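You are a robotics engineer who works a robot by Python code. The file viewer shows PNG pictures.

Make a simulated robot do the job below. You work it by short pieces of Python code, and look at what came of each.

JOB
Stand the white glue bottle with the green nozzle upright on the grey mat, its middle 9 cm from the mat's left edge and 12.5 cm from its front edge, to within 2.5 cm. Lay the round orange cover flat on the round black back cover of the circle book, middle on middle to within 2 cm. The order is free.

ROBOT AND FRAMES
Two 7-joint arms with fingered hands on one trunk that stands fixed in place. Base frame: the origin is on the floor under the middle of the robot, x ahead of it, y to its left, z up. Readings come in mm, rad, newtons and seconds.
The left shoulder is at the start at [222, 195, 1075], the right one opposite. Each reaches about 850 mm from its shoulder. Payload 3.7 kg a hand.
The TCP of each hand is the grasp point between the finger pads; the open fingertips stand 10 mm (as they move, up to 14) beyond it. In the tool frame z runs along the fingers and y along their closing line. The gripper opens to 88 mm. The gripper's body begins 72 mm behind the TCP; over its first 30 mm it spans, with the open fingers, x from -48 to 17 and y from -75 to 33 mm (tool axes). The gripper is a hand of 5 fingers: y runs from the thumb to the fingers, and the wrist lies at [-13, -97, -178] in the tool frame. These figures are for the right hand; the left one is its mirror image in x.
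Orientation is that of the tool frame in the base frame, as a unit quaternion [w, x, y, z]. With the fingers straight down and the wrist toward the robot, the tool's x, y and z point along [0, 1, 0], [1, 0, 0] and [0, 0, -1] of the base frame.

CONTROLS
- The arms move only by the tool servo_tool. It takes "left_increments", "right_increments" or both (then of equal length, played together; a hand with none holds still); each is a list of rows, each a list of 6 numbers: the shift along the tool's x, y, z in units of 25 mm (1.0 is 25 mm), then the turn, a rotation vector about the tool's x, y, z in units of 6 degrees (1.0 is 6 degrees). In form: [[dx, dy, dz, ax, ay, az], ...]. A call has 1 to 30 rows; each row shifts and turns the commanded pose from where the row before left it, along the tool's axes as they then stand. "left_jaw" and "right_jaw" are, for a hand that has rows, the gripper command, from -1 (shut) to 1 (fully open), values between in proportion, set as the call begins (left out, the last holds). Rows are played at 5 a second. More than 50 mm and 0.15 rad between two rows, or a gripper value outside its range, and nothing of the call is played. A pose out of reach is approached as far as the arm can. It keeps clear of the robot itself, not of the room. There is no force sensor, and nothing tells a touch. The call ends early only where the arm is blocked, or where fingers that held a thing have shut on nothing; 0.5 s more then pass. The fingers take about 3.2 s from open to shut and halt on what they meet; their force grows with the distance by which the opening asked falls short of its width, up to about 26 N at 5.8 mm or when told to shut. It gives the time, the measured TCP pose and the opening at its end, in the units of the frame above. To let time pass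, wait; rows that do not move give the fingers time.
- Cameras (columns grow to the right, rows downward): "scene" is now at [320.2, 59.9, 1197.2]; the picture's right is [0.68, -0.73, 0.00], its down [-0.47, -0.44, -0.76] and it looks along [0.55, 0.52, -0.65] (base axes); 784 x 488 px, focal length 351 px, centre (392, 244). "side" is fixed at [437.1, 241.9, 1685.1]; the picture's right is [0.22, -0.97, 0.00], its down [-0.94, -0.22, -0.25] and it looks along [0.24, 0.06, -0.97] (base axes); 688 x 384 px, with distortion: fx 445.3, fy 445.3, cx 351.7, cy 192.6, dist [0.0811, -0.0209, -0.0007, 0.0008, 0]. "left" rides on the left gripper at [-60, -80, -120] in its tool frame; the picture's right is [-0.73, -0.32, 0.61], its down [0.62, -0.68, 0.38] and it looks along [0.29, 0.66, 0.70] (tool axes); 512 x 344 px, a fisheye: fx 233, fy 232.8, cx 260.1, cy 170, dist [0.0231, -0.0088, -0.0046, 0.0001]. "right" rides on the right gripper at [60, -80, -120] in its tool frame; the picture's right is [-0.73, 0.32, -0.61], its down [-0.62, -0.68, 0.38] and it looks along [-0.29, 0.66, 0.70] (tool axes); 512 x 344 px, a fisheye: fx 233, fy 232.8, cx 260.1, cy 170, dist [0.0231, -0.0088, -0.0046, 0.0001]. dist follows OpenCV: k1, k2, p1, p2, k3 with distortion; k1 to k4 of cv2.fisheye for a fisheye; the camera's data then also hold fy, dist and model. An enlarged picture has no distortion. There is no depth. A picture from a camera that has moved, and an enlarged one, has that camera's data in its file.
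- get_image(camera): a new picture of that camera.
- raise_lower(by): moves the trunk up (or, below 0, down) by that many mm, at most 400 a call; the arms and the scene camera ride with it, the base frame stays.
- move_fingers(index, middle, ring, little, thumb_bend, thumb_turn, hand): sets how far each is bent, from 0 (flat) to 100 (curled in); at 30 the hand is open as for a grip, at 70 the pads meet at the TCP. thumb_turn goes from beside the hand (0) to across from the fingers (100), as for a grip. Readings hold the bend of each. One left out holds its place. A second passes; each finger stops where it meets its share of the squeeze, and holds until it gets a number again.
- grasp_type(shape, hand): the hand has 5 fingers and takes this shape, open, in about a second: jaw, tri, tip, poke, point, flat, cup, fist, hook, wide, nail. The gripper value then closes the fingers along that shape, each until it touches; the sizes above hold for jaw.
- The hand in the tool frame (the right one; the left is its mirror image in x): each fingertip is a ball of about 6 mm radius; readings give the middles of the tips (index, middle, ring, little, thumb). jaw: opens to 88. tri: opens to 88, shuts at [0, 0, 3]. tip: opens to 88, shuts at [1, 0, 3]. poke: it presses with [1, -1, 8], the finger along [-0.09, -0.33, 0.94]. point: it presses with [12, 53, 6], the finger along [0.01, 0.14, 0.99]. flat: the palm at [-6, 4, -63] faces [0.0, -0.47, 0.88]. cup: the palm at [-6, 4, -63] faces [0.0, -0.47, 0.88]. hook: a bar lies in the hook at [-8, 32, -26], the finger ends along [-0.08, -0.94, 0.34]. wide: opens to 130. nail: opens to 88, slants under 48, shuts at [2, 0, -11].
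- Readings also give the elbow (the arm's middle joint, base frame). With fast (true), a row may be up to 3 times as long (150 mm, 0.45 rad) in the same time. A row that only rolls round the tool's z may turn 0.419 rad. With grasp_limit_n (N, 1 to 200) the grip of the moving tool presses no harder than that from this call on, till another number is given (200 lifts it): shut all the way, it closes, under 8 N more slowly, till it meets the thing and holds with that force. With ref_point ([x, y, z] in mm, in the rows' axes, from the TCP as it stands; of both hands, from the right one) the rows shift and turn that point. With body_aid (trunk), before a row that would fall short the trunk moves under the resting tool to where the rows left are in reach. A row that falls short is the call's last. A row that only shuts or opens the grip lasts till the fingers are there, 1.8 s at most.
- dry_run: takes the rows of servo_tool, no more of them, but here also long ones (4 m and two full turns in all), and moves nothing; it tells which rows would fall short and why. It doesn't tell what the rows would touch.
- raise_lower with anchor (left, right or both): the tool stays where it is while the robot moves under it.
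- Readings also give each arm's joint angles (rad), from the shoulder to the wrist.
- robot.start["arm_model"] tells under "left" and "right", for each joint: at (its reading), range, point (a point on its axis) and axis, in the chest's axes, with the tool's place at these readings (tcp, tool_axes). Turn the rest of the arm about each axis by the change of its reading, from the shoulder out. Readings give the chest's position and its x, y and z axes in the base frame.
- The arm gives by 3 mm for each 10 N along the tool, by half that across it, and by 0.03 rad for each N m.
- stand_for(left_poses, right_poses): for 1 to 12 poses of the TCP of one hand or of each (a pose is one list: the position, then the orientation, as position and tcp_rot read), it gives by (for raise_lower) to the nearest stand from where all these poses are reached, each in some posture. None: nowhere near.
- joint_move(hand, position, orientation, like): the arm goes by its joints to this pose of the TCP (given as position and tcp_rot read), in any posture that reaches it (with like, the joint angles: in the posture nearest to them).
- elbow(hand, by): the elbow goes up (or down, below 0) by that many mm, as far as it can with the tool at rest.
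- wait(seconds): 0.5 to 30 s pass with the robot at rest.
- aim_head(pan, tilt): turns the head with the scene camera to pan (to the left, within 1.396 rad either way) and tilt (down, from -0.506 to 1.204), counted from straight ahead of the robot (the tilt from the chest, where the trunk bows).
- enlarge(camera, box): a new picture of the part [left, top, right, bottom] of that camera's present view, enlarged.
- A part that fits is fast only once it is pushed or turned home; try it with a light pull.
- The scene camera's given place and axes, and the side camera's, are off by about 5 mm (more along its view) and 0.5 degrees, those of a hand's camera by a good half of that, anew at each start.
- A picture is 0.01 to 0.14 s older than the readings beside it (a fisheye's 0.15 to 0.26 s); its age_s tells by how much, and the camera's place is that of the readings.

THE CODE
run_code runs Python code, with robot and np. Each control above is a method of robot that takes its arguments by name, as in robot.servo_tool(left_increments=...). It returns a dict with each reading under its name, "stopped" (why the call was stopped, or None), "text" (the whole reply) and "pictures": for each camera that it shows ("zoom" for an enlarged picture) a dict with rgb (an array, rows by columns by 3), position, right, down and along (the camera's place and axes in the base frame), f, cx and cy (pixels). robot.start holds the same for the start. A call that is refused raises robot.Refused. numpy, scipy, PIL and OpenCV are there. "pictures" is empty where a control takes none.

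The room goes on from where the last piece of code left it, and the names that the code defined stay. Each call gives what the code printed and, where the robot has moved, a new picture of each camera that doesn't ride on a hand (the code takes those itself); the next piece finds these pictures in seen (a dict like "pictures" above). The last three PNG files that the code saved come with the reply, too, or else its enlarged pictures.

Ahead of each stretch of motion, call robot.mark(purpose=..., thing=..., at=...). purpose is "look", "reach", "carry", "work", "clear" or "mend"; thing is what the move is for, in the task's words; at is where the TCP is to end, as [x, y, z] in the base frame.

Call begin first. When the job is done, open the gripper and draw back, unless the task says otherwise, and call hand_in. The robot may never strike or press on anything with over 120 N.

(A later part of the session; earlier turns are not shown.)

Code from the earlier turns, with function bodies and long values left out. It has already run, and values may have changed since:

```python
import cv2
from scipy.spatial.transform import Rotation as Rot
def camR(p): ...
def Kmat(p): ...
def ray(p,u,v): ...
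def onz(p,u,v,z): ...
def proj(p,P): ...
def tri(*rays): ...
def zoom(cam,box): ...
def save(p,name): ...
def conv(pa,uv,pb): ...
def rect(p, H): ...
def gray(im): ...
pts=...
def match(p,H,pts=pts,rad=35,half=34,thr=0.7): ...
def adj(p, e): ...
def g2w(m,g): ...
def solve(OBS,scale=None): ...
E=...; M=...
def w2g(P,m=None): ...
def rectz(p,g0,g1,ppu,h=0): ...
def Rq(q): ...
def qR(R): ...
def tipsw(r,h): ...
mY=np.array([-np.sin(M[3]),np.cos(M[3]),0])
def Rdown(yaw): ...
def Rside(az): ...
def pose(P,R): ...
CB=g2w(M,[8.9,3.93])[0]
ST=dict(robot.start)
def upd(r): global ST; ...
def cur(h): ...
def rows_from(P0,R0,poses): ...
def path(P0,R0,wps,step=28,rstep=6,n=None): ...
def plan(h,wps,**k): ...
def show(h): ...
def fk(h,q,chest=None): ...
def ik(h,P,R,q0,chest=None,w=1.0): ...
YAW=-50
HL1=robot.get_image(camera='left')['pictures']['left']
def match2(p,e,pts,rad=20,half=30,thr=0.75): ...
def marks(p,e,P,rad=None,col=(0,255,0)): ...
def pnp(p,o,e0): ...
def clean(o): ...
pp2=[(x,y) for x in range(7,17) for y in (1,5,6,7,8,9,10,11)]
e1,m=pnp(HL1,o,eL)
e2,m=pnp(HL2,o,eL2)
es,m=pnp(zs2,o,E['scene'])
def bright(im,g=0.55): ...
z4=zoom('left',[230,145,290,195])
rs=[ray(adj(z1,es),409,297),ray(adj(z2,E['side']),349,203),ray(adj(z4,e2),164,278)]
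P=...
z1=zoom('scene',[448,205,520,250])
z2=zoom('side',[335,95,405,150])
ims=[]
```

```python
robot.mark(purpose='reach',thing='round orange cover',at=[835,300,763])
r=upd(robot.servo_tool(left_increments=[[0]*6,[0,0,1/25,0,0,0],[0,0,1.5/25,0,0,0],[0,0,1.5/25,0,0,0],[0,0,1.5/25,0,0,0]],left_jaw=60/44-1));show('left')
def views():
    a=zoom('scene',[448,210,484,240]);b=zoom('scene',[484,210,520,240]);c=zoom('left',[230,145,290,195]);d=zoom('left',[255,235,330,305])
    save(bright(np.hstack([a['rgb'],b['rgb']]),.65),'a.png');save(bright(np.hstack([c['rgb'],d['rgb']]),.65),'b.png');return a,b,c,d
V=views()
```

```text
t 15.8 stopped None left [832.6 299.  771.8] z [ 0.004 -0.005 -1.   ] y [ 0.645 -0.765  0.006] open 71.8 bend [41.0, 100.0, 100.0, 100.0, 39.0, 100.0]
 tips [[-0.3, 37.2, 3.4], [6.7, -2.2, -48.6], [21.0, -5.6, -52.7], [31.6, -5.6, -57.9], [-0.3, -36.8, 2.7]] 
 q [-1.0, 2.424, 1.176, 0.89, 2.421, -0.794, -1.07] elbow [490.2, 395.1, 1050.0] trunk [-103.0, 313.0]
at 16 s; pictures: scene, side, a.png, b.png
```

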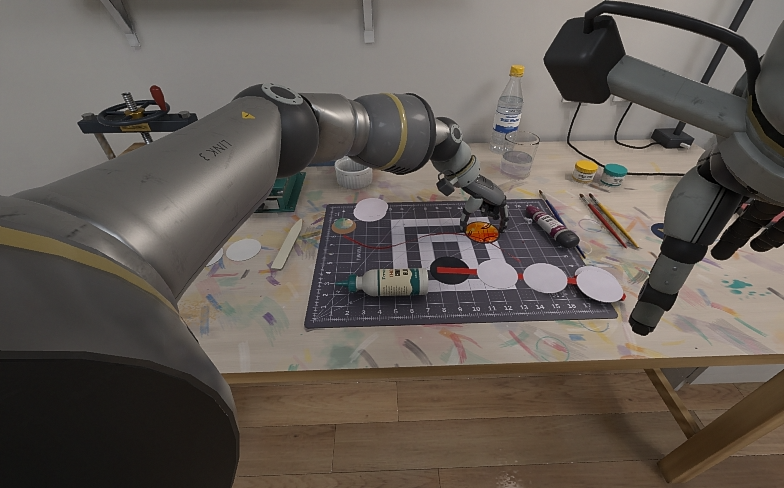

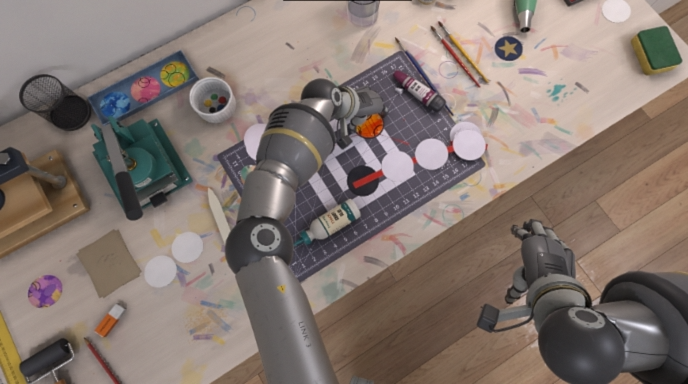

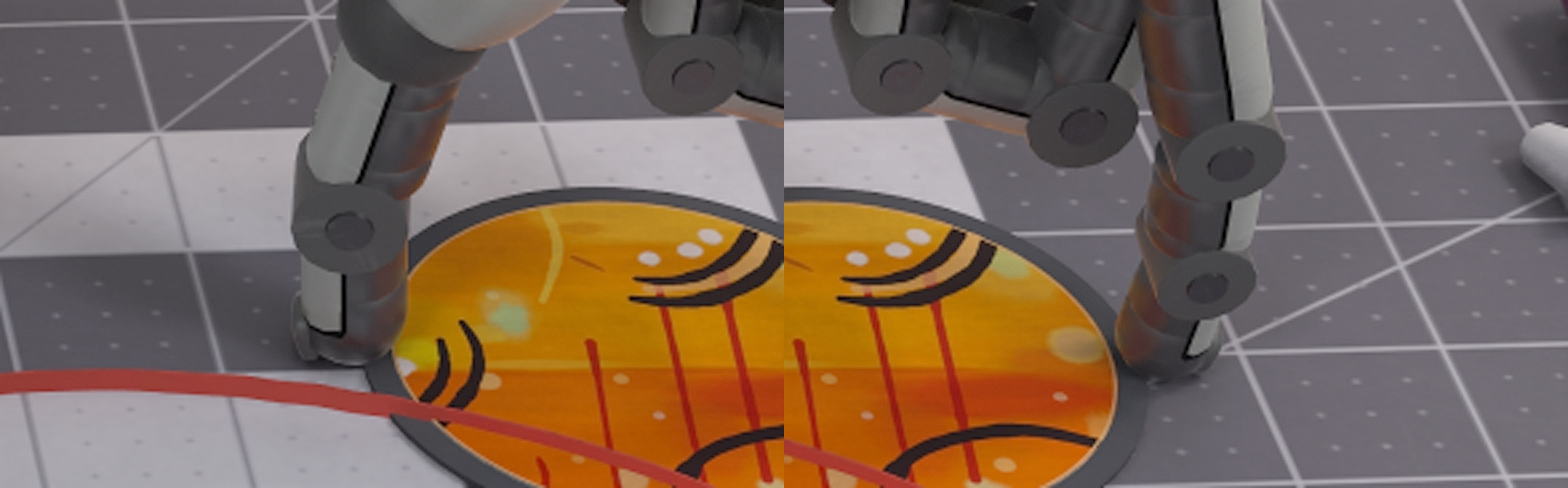

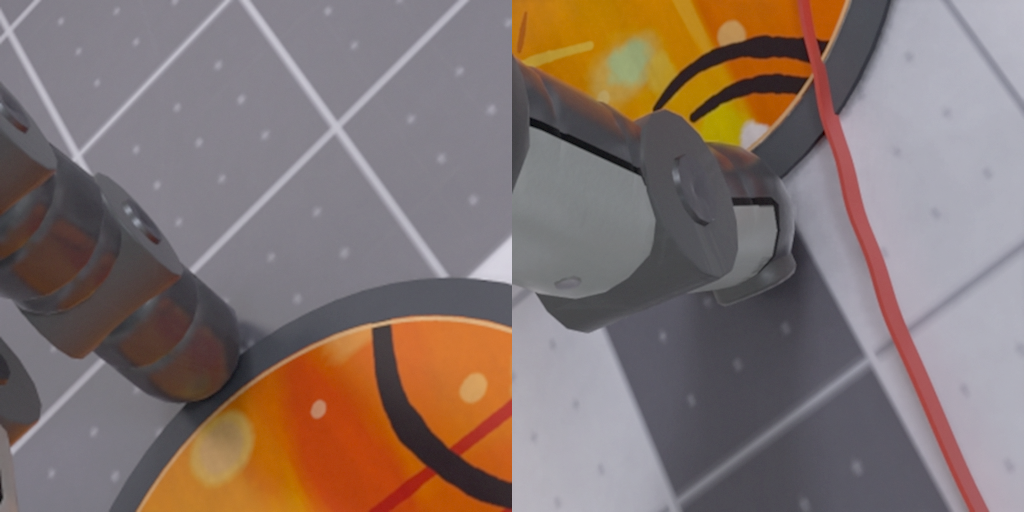

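```python
robot.mark(purpose='carry',thing='round orange cover',at=[835,300,778])
r=upd(robot.servo_tool(left_increments=[[0,0,-3/25,0,0,0]]*4));show('left')
V=views()
```

```text
t 17.1 stopped None left [834.3 298.4 778.2] z [-0.001 -0.003 -1.   ] y [ 0.645 -0.765  0.001] open 71.9 bend [43.0, 100.0, 100.0, 100.0, 41.0, 100.0]
 tips [[-0.9, 32.9, 5.1], [6.7, -2.2, -48.6], [20.9, -5.2, -54.7], [31.6, -5.6, -57.9], [-0.7, -34.6, 2.9]] 
 q [-0.979, 2.416, 1.168, 0.913, 2.409, -0.799, -1.051] elbow [489.4, 394.9, 1051.9] trunk [-103.0, 313.0]
at 17 s; pictures: scene, side, a.png, b.png
```

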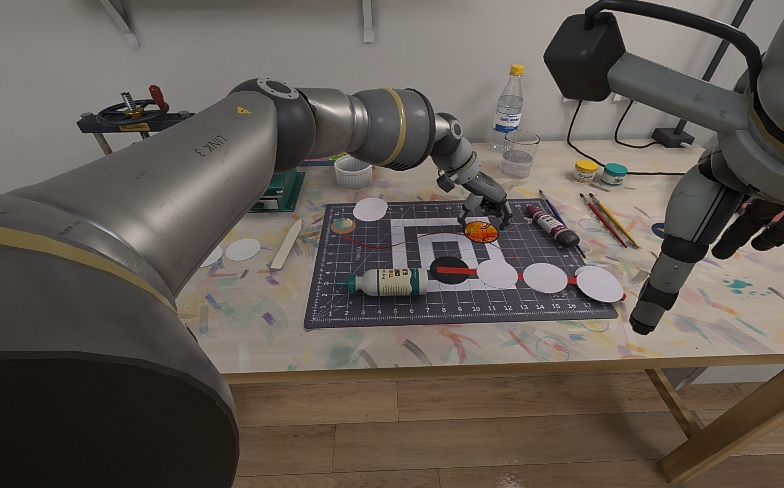

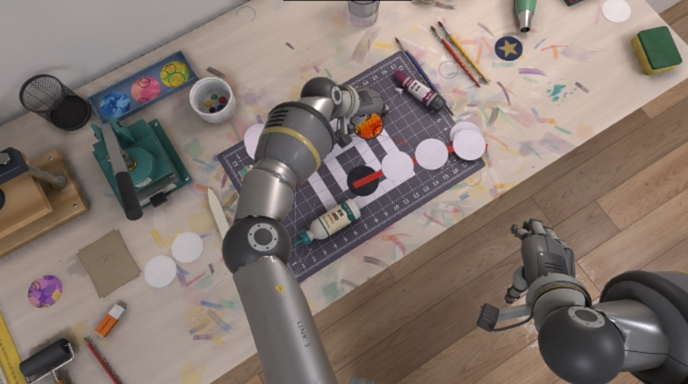

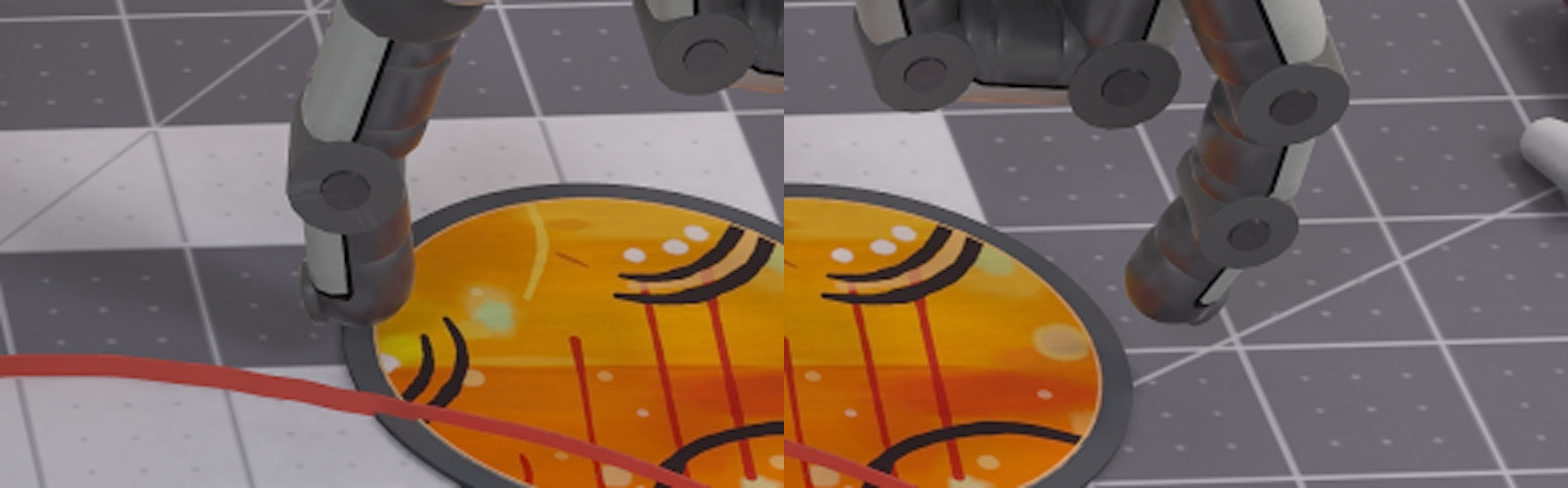

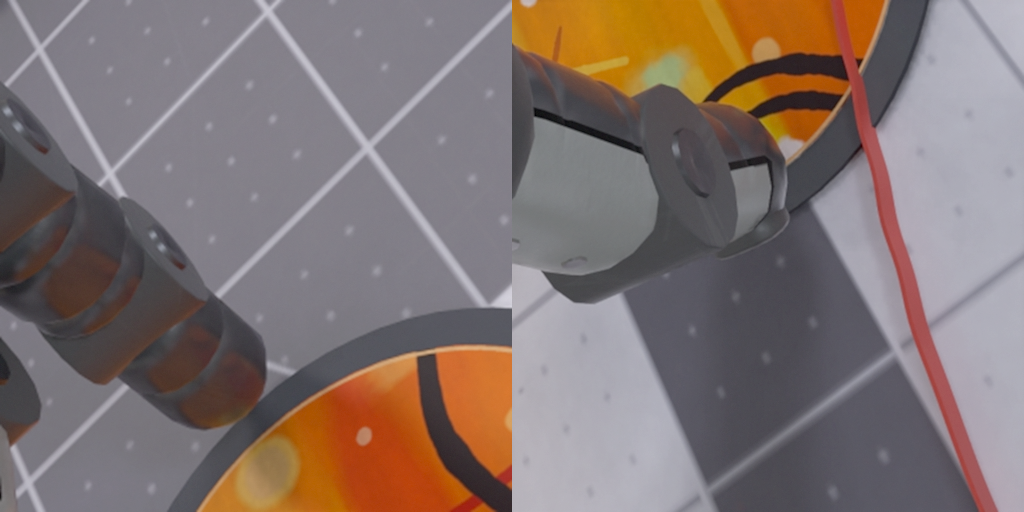

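```python
robot.mark(purpose='mend',thing='round orange cover',at=[834,301,764])
r=upd(robot.servo_tool(left_increments=[[0,-0.5/25,0,0,0,0]]*2,left_jaw=60/44-1));show('left')
V=views()
```

```text
t 17.6 stopped stopped in row 1 (left hand): the held thing left the tool; the commanded pose is now the measured one left [834.4 298.3 778.1] z [-0.001 -0.003 -1.   ] y [ 0.645 -0.765  0.001] open 62.1 bend [46.0, 93.0, 95.0, 96.0, 38.0, 100.0]
 tips [[-0.1, 34.5, -2.1], [7.5, -2.6, -40.3], [20.4, -5.9, -46.9], [29.8, -7.1, -52.0], [-0.7, -34.7, -3.5]] 
 q [-0.979, 2.416, 1.168, 0.913, 2.409, -0.799, -1.051] elbow [487.5, 394.4, 1051.6] trunk [-103.0, 313.0]
at 18 s; pictures: scene, side, a.png, b.png
```

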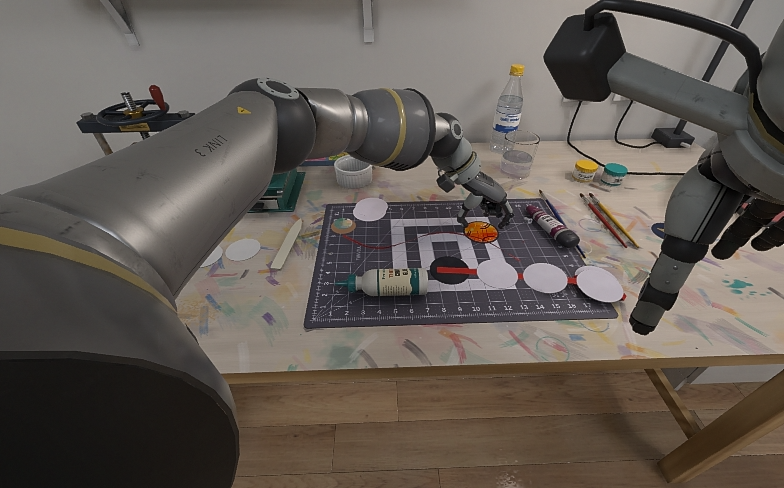

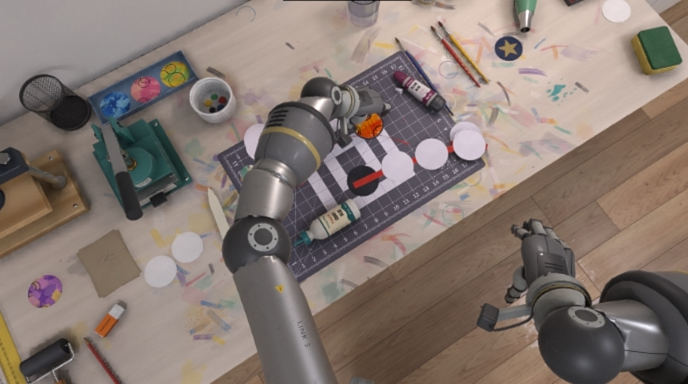

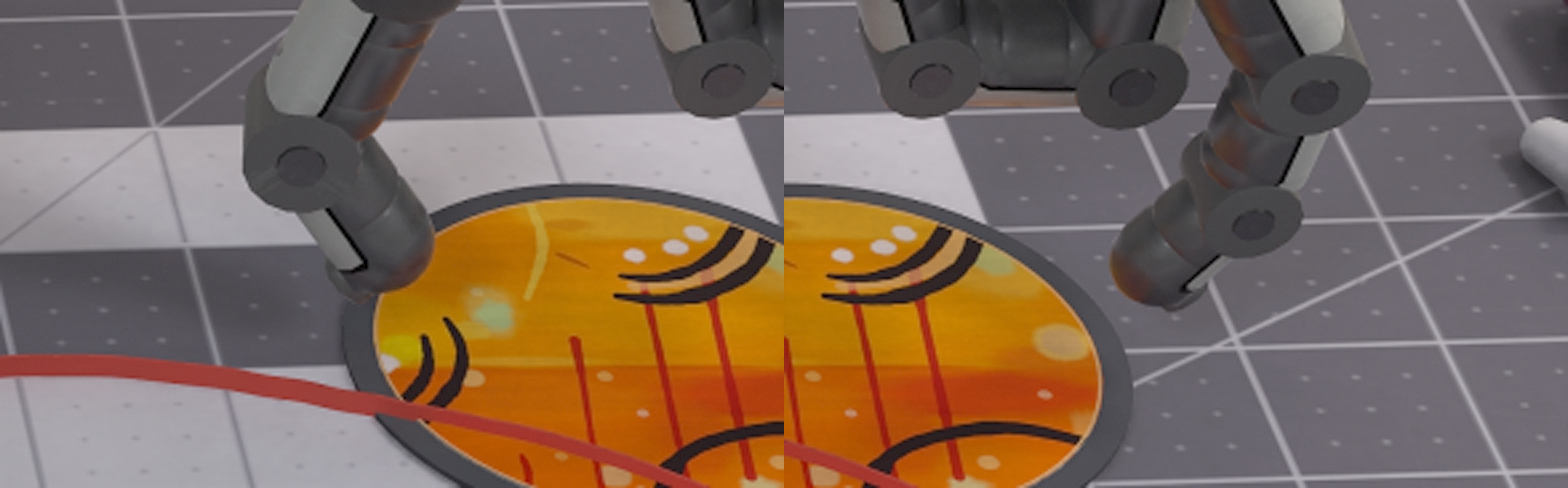

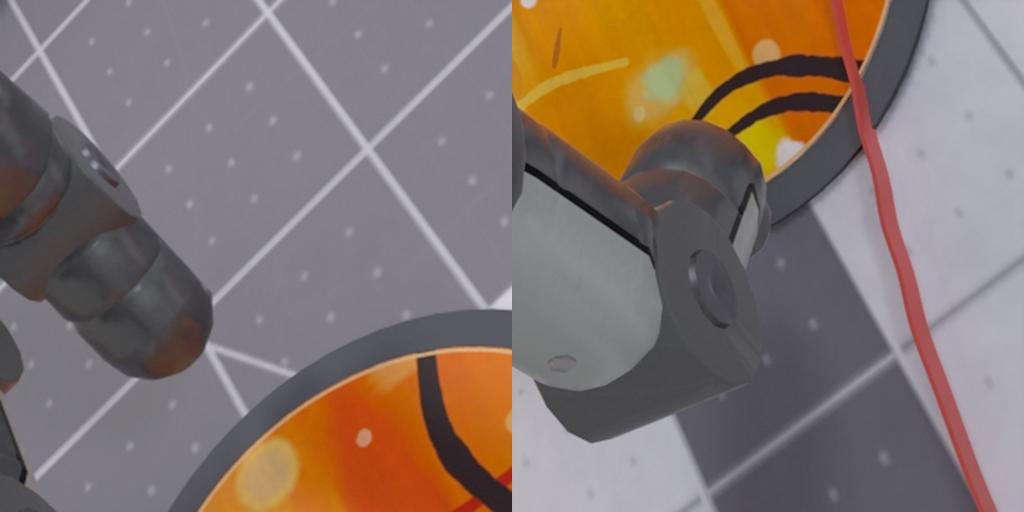

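```python
r=robot.get_image(camera='left');print(r['text']);HL=r['pictures']['left']
def cal_scene(e0):
    z=zoom('scene',[295,185,635,340]);o=match2(z,e0,pts,thr=0.7);e,m=pnp(z,o,e0);return e
def cal_left(e0,P=pp2):
    H=robot.get_image(camera='left')['pictures']['left'];o=clean(match2(H,e0,P,thr=0.8));e,m=pnp(H,o,e0);print('left',len(o),m,adj(H,e)['position']);return e
es=cal_scene(es);el=cal_left(e2)
def fit_orange(p,c0,h=1.3,excl=None):
    ppu=150;g0=np.array(c0)-2;g1=np.array(c0)+2
    im=rectz(p,g0,g1,ppu,h);hsv=cv2.cvtColor(im,cv2.COLOR_RGB2HSV)
    m=((hsv[...,1]>130)&(hsv[...,2]>90)&(hsv[...,0]>4)&(hsv[...,0]<35)).astype(np.uint8)
    m=cv2.morphologyEx(m,cv2.MORPH_OPEN,np.ones((5,5),np.uint8))
    C=np.vstack([c[:,0] for c in cv2.findContours(m,cv2.RETR_EXTERNAL,cv2.CHAIN_APPROX_NONE)[0]]).astype(float)
    rng=np.random.default_rng(0);best=(0,None)
    for _ in range(1500):
        s=C[rng.choice(len(C),3,replace=False)];A=np.c_[2*s,np.ones(3)]
        try: x=np.linalg.solve(A,(s**2).sum(1))
        except: continue
        rr=np.sqrt(max(x[2]+x[0]**2+x[1]**2,0))
        if not 160<rr<215: continue
        k=np.abs(np.linalg.norm(C-x[:2],axis=1)-rr)<1.5
        if k.sum()>best[0]: best=(k.sum(),k)
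    s=C[best[1]];x=np.linalg.lstsq(np.c_[2*s,np.ones(len(s))],(s**2).sum(1),rcond=None)[0]
    return np.array([g0[0]+x[0]/ppu,g1[1]-x[1]/ppu]),np.sqrt(x[2]+x[0]**2+x[1]**2)/ppu*M[4],best[0]
print(fit_orange(adj(zoom('scene',[448,205,520,250]),es),(12,8)),fit_orange(adj(zoom('left',[210,140,360,310]),el),(12,8)))
V=views()
```

```text
taken
left 17 0.09816340057628281 [735.858 322.364 895.286]
(array([12.026,  8.018]), np.float64(31.410217862232155), np.int64(814)) (array([11.992,  8.031]), np.float64(31.31213145210939), np.int64(537))
at 18 s; pictures: a.png, b.png
```

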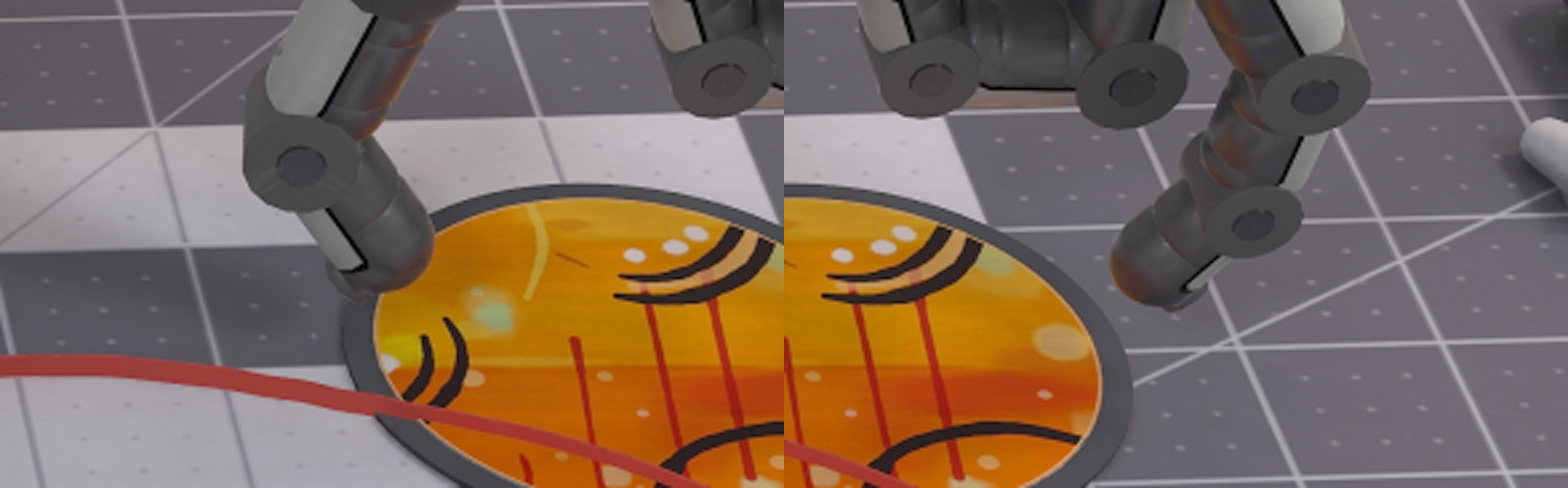

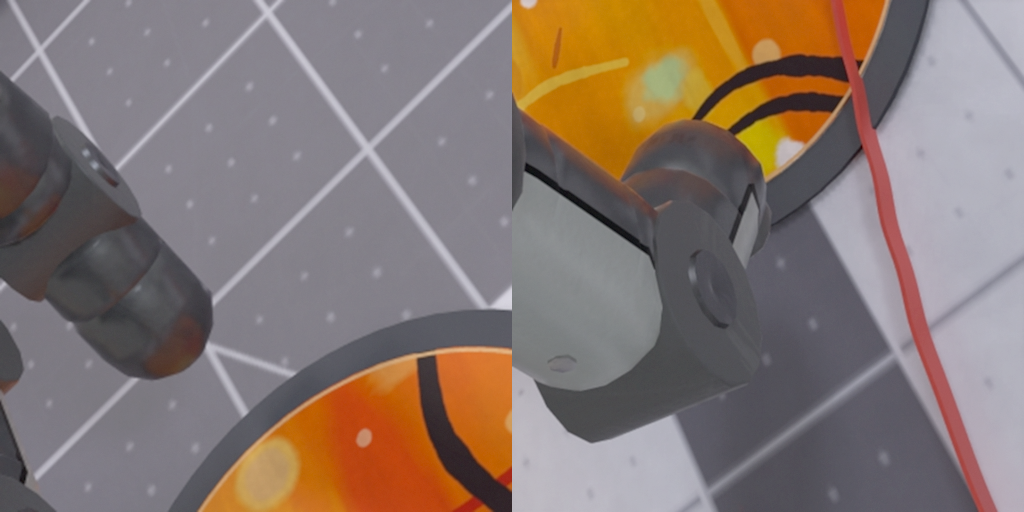

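```python
for nm,a,b in (('thumb',ray(adj(V[0],es),381,243),ray(adj(V[3],el),183,190)),('index',ray(adj(V[1],es),376,258),ray(adj(V[2],el),150,315))):
    P,e=tri(a,b);print(nm,w2g(P),e)
# tool pose from the hand camera: camera-to-tool offset from the first hover
def toolpose(H,e):
    pa=adj(H,e);return pa['position']+camR(pa)@TC
pa=adj(HL1,e1);mid=(np.array([857.61,269.31,797.93])+np.array([800.44,338.44,797.79]))/2-Rdown(YAW)@np.array([-0.15,-0.6,2.85])
TC=camR(pa).T@(mid-pa['position'])
print('tcp',w2g(toolpose(HL,el)))
r=upd(robot.servo_tool(left_increments=[[0,-0.5/25,1/25,0,0,0]]*3,left_jaw=62/44-1));show('left')
V=views()
```

```text
thumb [[10.717  8.181 15.544]] [0.9299785036993665, 0.9299785036994156]
index [[13.448  7.883 17.194]] [0.12124359725859513, 0.12124359725878835]
tcp [[12.099  8.042 14.064]]
t 18.6 stopped None left [831.9 299.6 774.7] z [-0.001 -0.003 -1.   ] y [ 0.645 -0.765  0.001] open 62.1 bend [44.0, 93.0, 95.0, 96.0, 38.0, 100.0]
 tips [[0.4, 36.8, -2.1], [7.5, -2.6, -40.3], [20.6, -6.1, -46.5], [29.8, -7.1, -52.0], [0.4, -38.4, -3.0]] 
 q [-0.984, 2.412, 1.169, 0.915, 2.41, -0.796, -1.054] elbow [487.0, 396.7, 1052.2] trunk [-103.0, 313.0]
at 19 s; pictures: scene, side, a.png, b.png
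```

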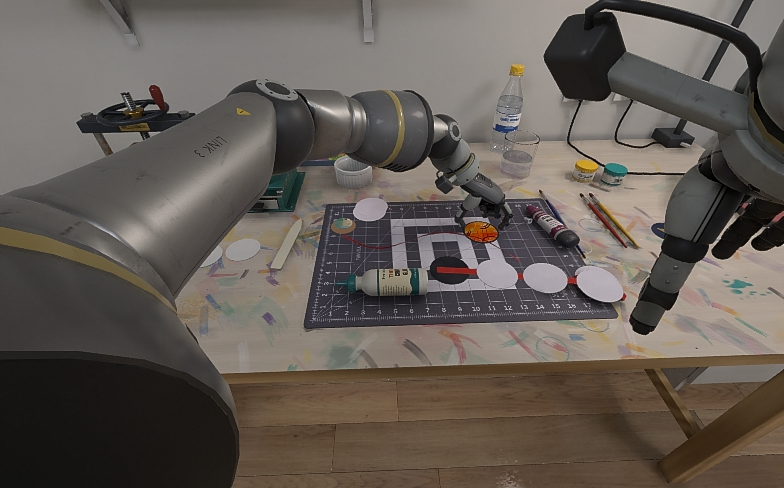

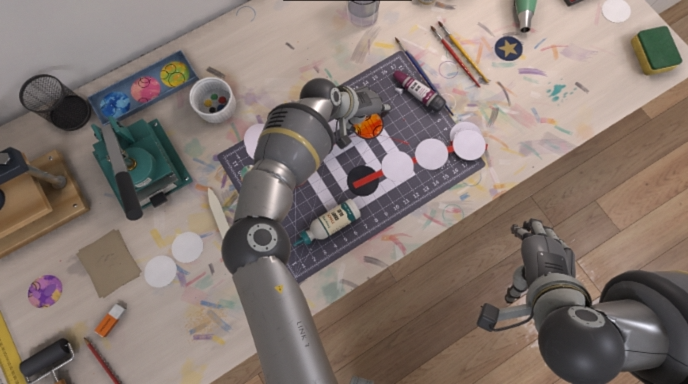

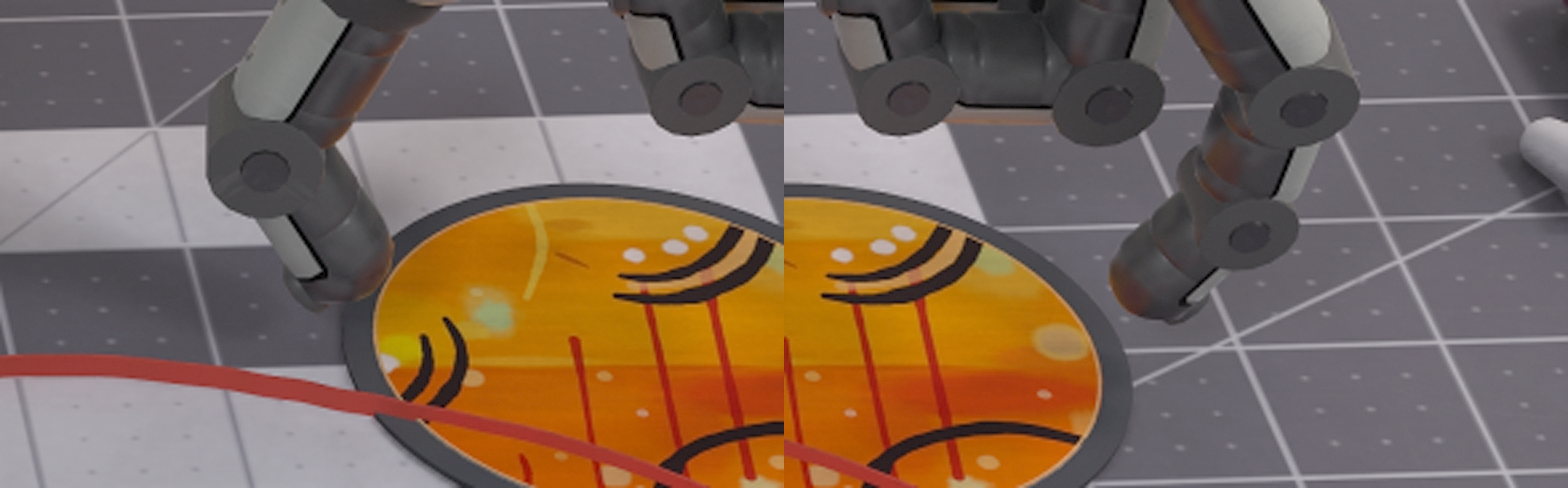

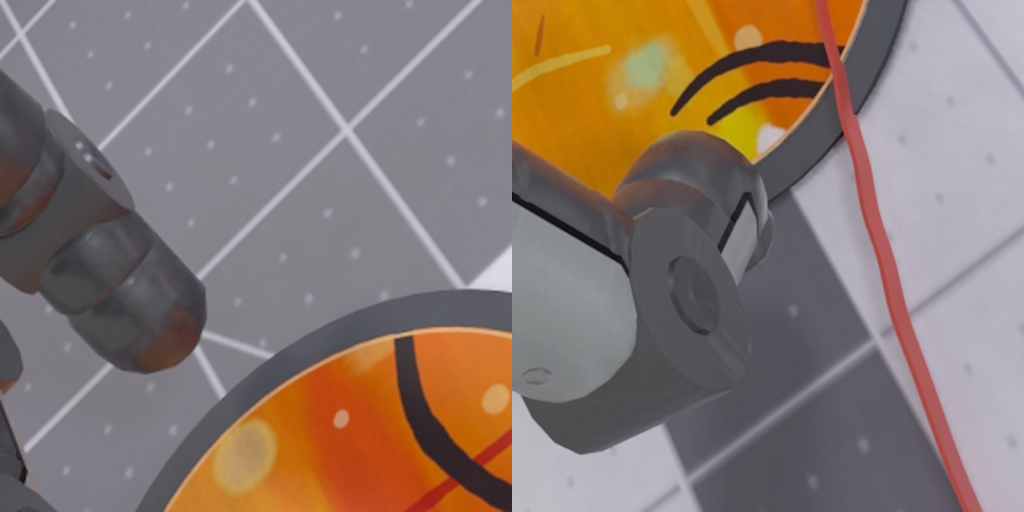

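```python
es=cal_scene(es);el=cal_left(el)
for nm,a,b in (('thumb',ray(adj(V[0],es),341,251),ray(adj(V[3],el),181,203)),('index',ray(adj(V[1],es),373,270),ray(adj(V[2],el),143,308))):
    P,e=tri(a,b);print(nm,w2g(P),e)
print('tcp',w2g(toolpose(V[2],el)))
r=upd(robot.servo_tool(left_increments=[[0,0,1.5/25,0,0,0]]*3,left_jaw=58.8/44-1));show('left')
V=views();es=cal_scene(es);el=cal_left(el);print('tcp',w2g(toolpose(V[2],el)))
```

```text
left 17 0.08903983464337273 [735.081 323.147 892.848]
thumb [[10.558  8.161 15.202]] [0.025073209704775418, 0.025073209704717703]
index [[13.451  7.895 14.811]] [0.1203234479138707, 0.12032344791394857]
tcp [[12.049  8.041 11.485]]
t 19.7 stopped None left [832.3 299.8 769.8] z [-0.001 -0.003 -1.   ] y [ 0.645 -0.765  0.001] open 62.0 bend [50.0, 97.0, 98.0, 99.0, 39.0, 100.0]
 tips [[-0.5, 30.3, -1.8], [7.2, -2.6, -43.9], [21.9, -6.7, -50.9], [30.1, -5.9, -54.9], [-0.5, -30.1, -2.4]] 
 q [-0.993, 2.416, 1.173, 0.908, 2.412, -0.794, -1.063] elbow [487.8, 393.8, 1049.0] trunk [-103.0, 313.0]
left 17 0.10172424742998487 [734.459 323.89  888.719]
tcp [[12.015  8.045  7.442]]
at 20 s; pictures: scene, side, a.png, b.png
```

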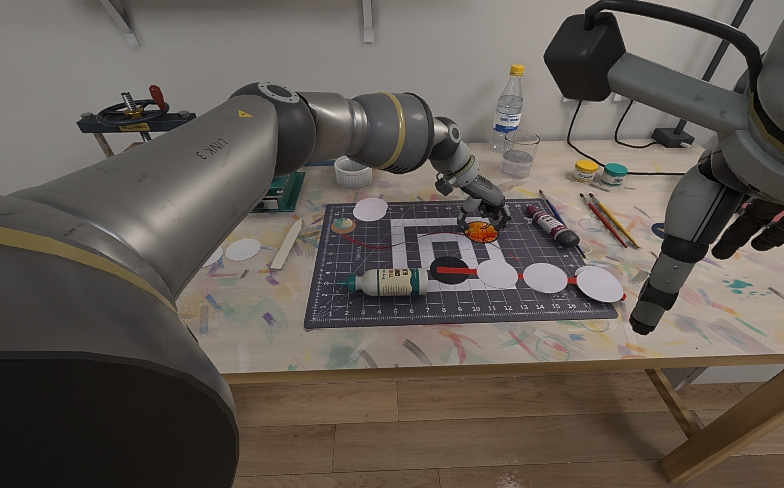

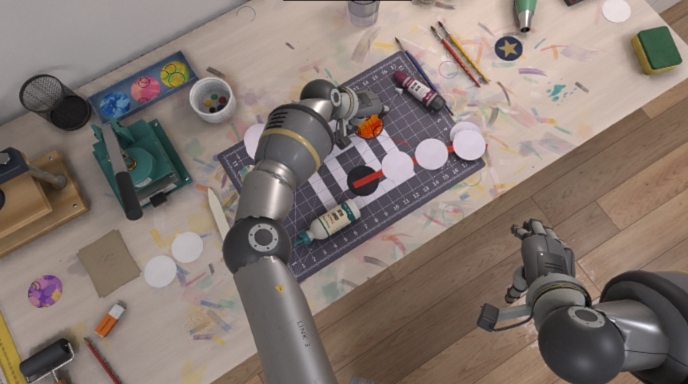

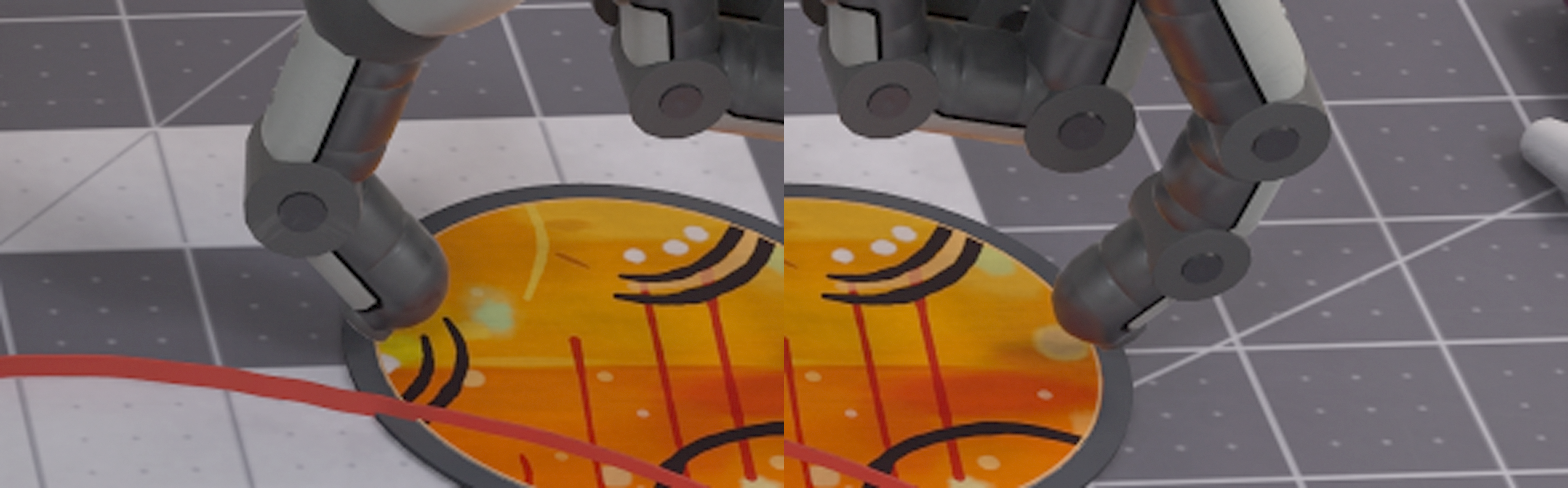

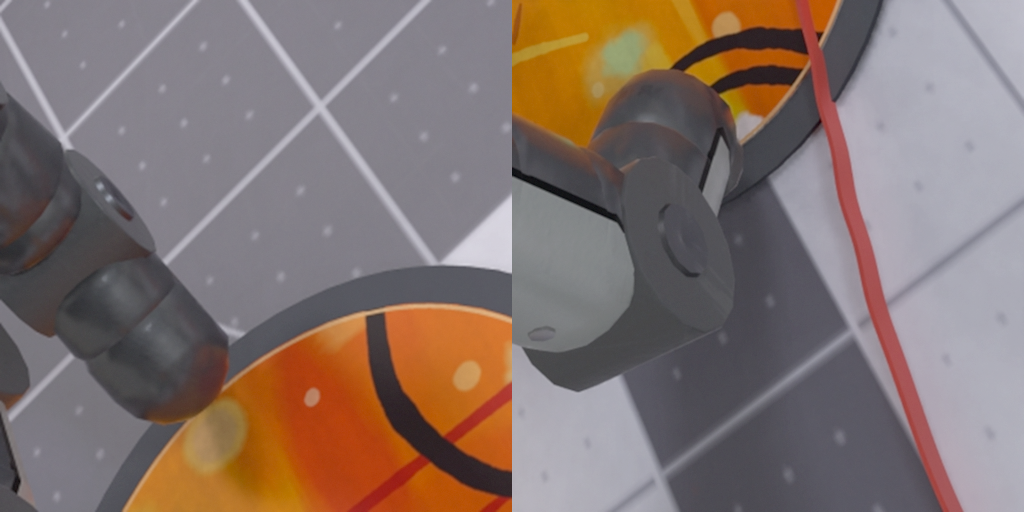

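```python
r=upd(robot.servo_tool(left_increments=[[0]*6,[0]*6,[0,0,2/25,0,0,0],[0,0,2.5/25,0,0,0],[0,0,2/25,0,0,0]],left_jaw=62/44-1));show('left')
V=views();es=cal_scene(es);el=cal_left(el);print('tcp',w2g(toolpose(V[2],el)))
```

```text
t 20.9 stopped None left [831.4 300.  765.9] z [ 0.001 -0.002 -1.   ] y [ 0.645 -0.765  0.002] open 62.1 bend [44.0, 93.0, 95.0, 96.0, 38.0, 100.0]
 tips [[0.5, 37.3, -2.2], [7.2, -3.0, -39.9], [20.3, -6.0, -45.6], [31.8, -7.1, -51.9], [0.6, -38.4, -2.9]] 
 q [-1.007, 2.421, 1.18, 0.895, 2.417, -0.791, -1.073] elbow [489.0, 391.6, 1048.9] trunk [-103.0, 313.0]
left 17 0.08453529304097174 [734.424 323.839 884.774]
tcp [[12.019  8.044  3.572]]
at 21 s; pictures: scene, side, a.png, b.png
```

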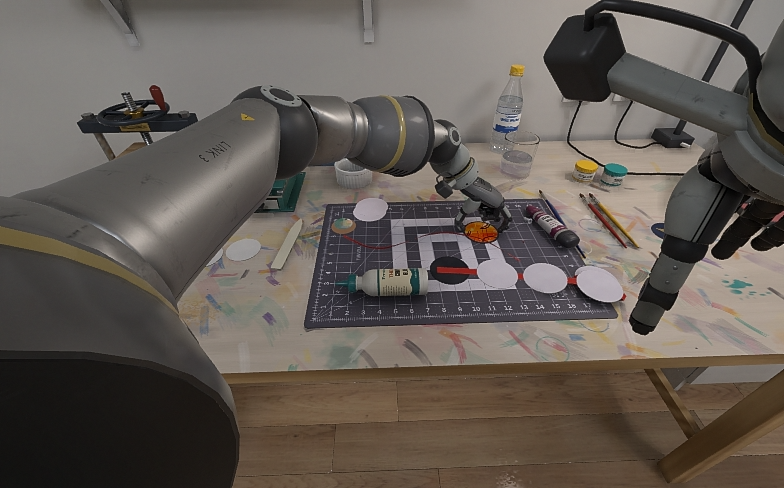

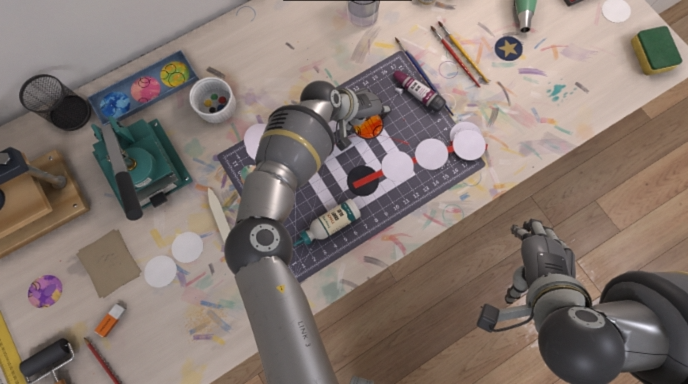

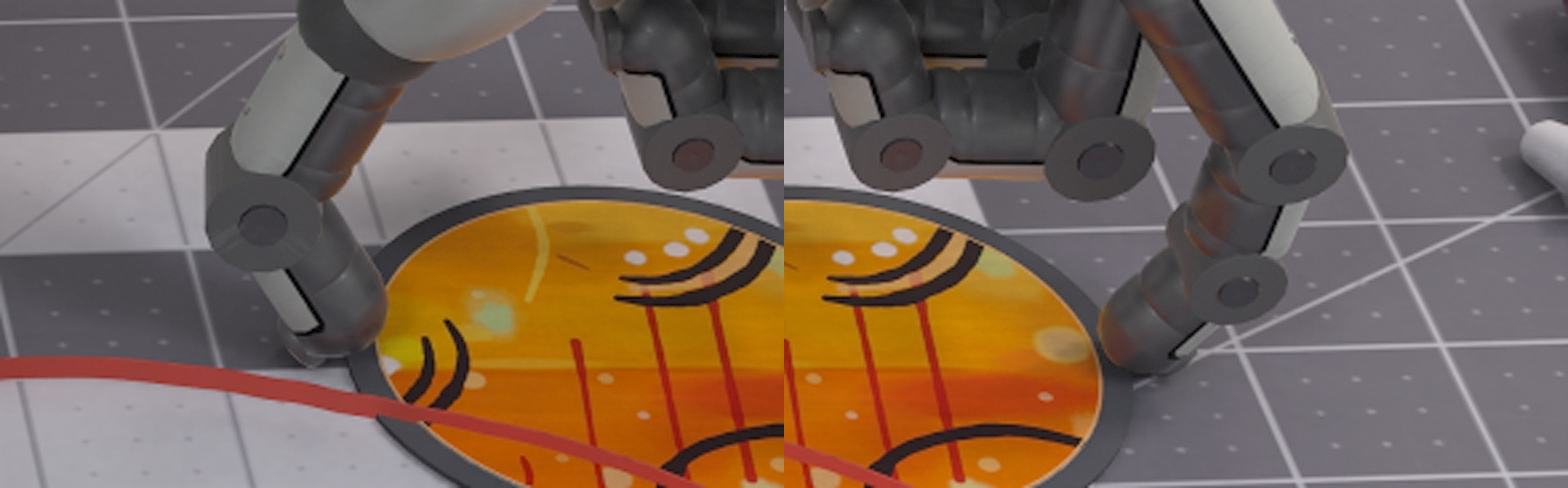

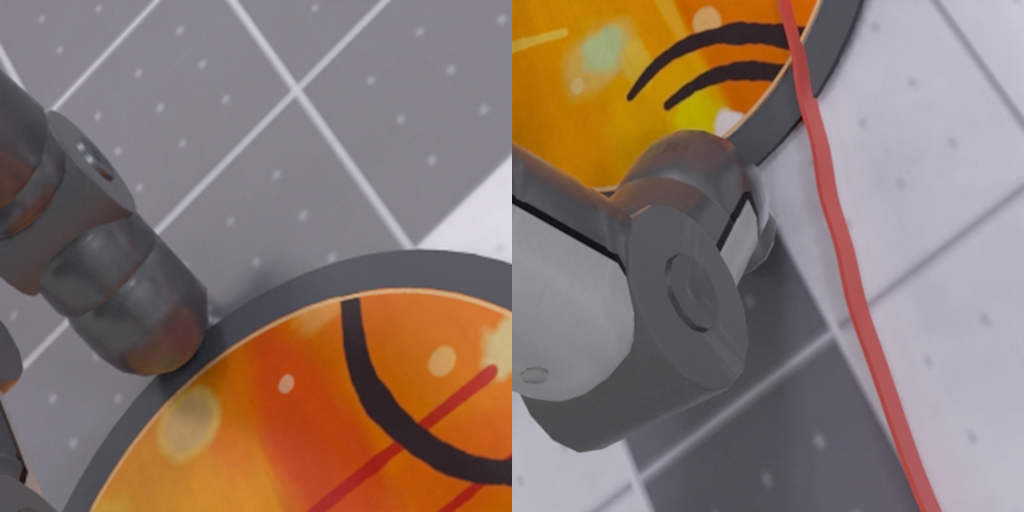

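```python
r=upd(robot.servo_tool(left_increments=[[0,0,1.0/25,0,0,0],[0,0,0.5/25,0,0,0],[0]*6,[0]*6],left_jaw=56/44-1,grasp_limit_n=5));show('left')
V=views();es=cal_scene(es);el=cal_left(el);print('tcp',w2g(toolpose(V[2],el)))
```

```text
t 22.2 stopped None left [833.1 300.6 764.4] z [ 0.003 -0.003 -1.   ] y [ 0.645 -0.765  0.004] open 56.6 bend [52.0, 99.0, 99.0, 100.0, 37.0, 100.0]
 tips [[-0.5, 29.6, -4.8], [7.1, -3.5, -46.8], [20.1, -5.6, -51.3], [29.8, -7.0, -56.8], [0.0, -29.7, -6.4]] 
 q [-1.014, 2.424, 1.183, 0.887, 2.421, -0.789, -1.079] elbow [489.6, 395.3, 1042.8] trunk [-103.0, 313.0]
left 18 0.09377251802148123 [735.288 323.187 881.536]
tcp [[12.06   8.053  0.339]]
at 22 s; pictures: scene, side, a.png, b.png
```

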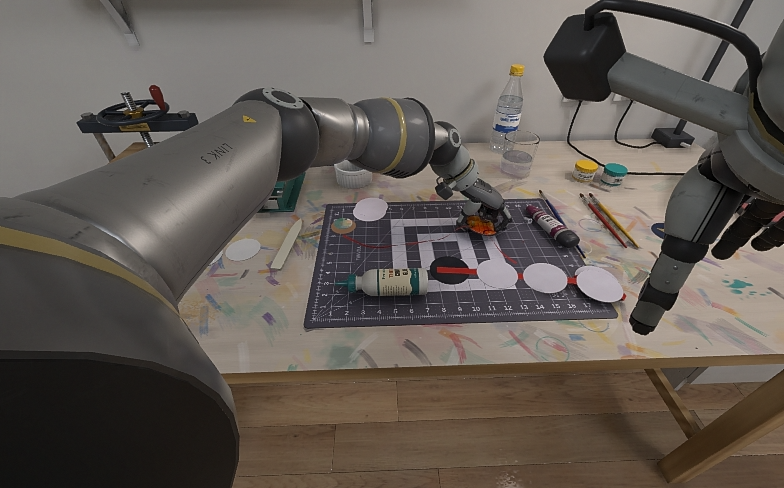

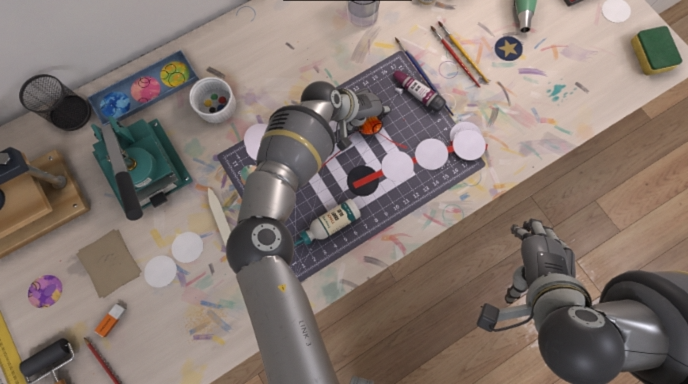

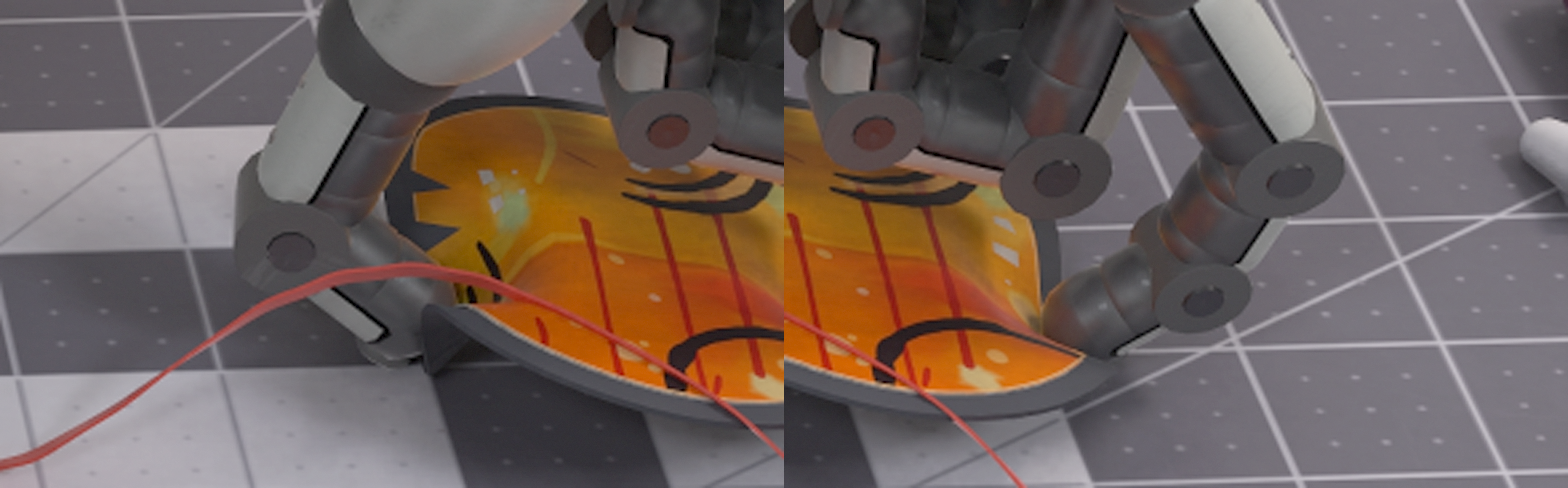

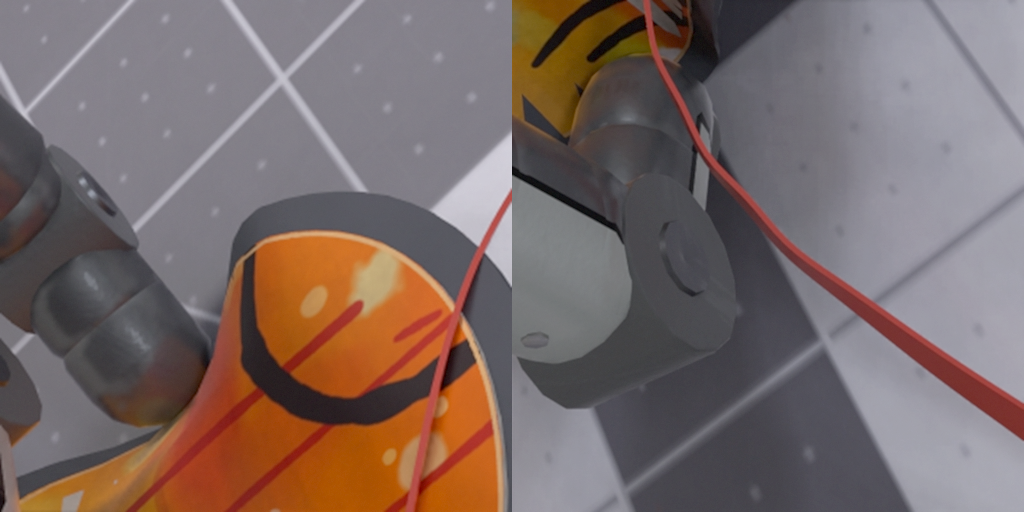

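```python
def views2(sb=[430,190,540,260],db=[320,85,420,160],lb=[190,110,400,320]):
    a=zoom('scene',sb);b=zoom('side',db);c=zoom('left',lb)
    save(bright(a['rgb'],.75),'a.png');save(b['rgb'],'b.png');save(bright(c['rgb'],.8),'c.png');return a,b,c
V=views2()
```

```text
at 22 s; pictures: a.png, b.png, c.png
```

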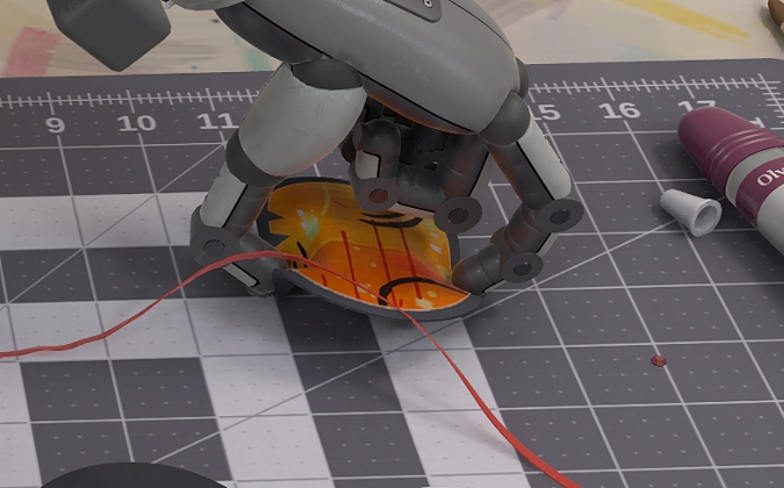

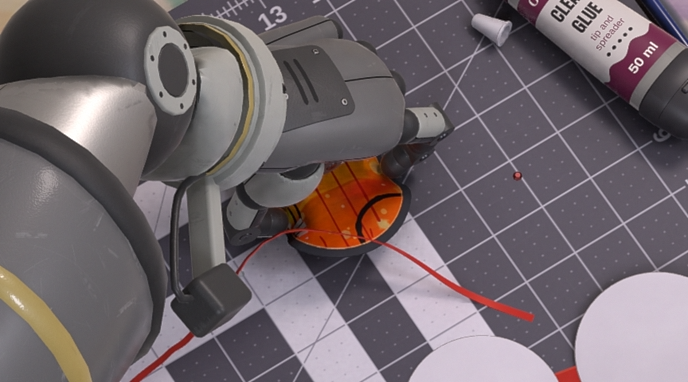

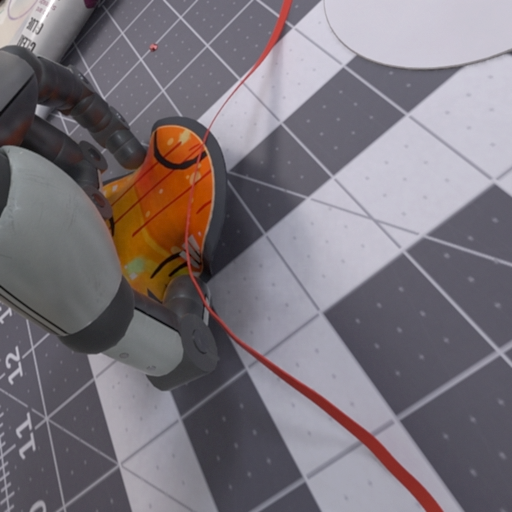

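```python
robot.mark(purpose='carry',thing='round orange cover',at=[float(x) for x in CB+[0,0,6]])
def Ry(d): return Rot.from_rotvec([0,np.radians(d),0]).as_matrix()
def Rx(d): return Rot.from_rotvec([np.radians(d),0,0]).as_matrix()
def Rz(d): return Rot.from_rotvec([0,0,np.radians(d)]).as_matrix()
P,R=cur('left');PG=P.copy();R=Rdown(YAW)
rows=plan('left',[(P+[0,0,6]+3*mY,R@Ry(3)),(P+[0,0,14]+16*mY,R@Ry(20))],n=7)
print(robot.dry_run(left_increments=rows)['text'])
r=upd(robot.servo_tool(left_increments=rows));show('left')
V=views2()
```

```text
every row is in reach
left fingertips at the last pose, as now bent (base frame): [[861.0, 288.0, 781.0], [835.0, 307.0, 822.0], [842.0, 316.0, 833.0], [848.0, 322.0, 841.0], [823.0, 333.0, 782.0]]
t 24.4 stopped None left [842.6 312.4 776. ] z [ 0.26  0.22 -0.94] y [ 0.642 -0.767 -0.002] open 55.9 bend [49.0, 93.0, 95.0, 96.0, 38.0, 100.0]
 tips [[0.0, 33.2, -5.8], [7.0, -2.7, -39.2], [20.5, -5.6, -47.3], [30.0, -6.7, -52.0], [-0.2, -34.7, -7.3]] 
 q [-0.836, 2.353, 0.937, 1.208, 2.094, -0.379, -0.853] elbow [473.9, 416.2, 1083.5] trunk [-103.0, 313.0]
at 24 s; pictures: scene, side, a.png, b.png, c.png
```

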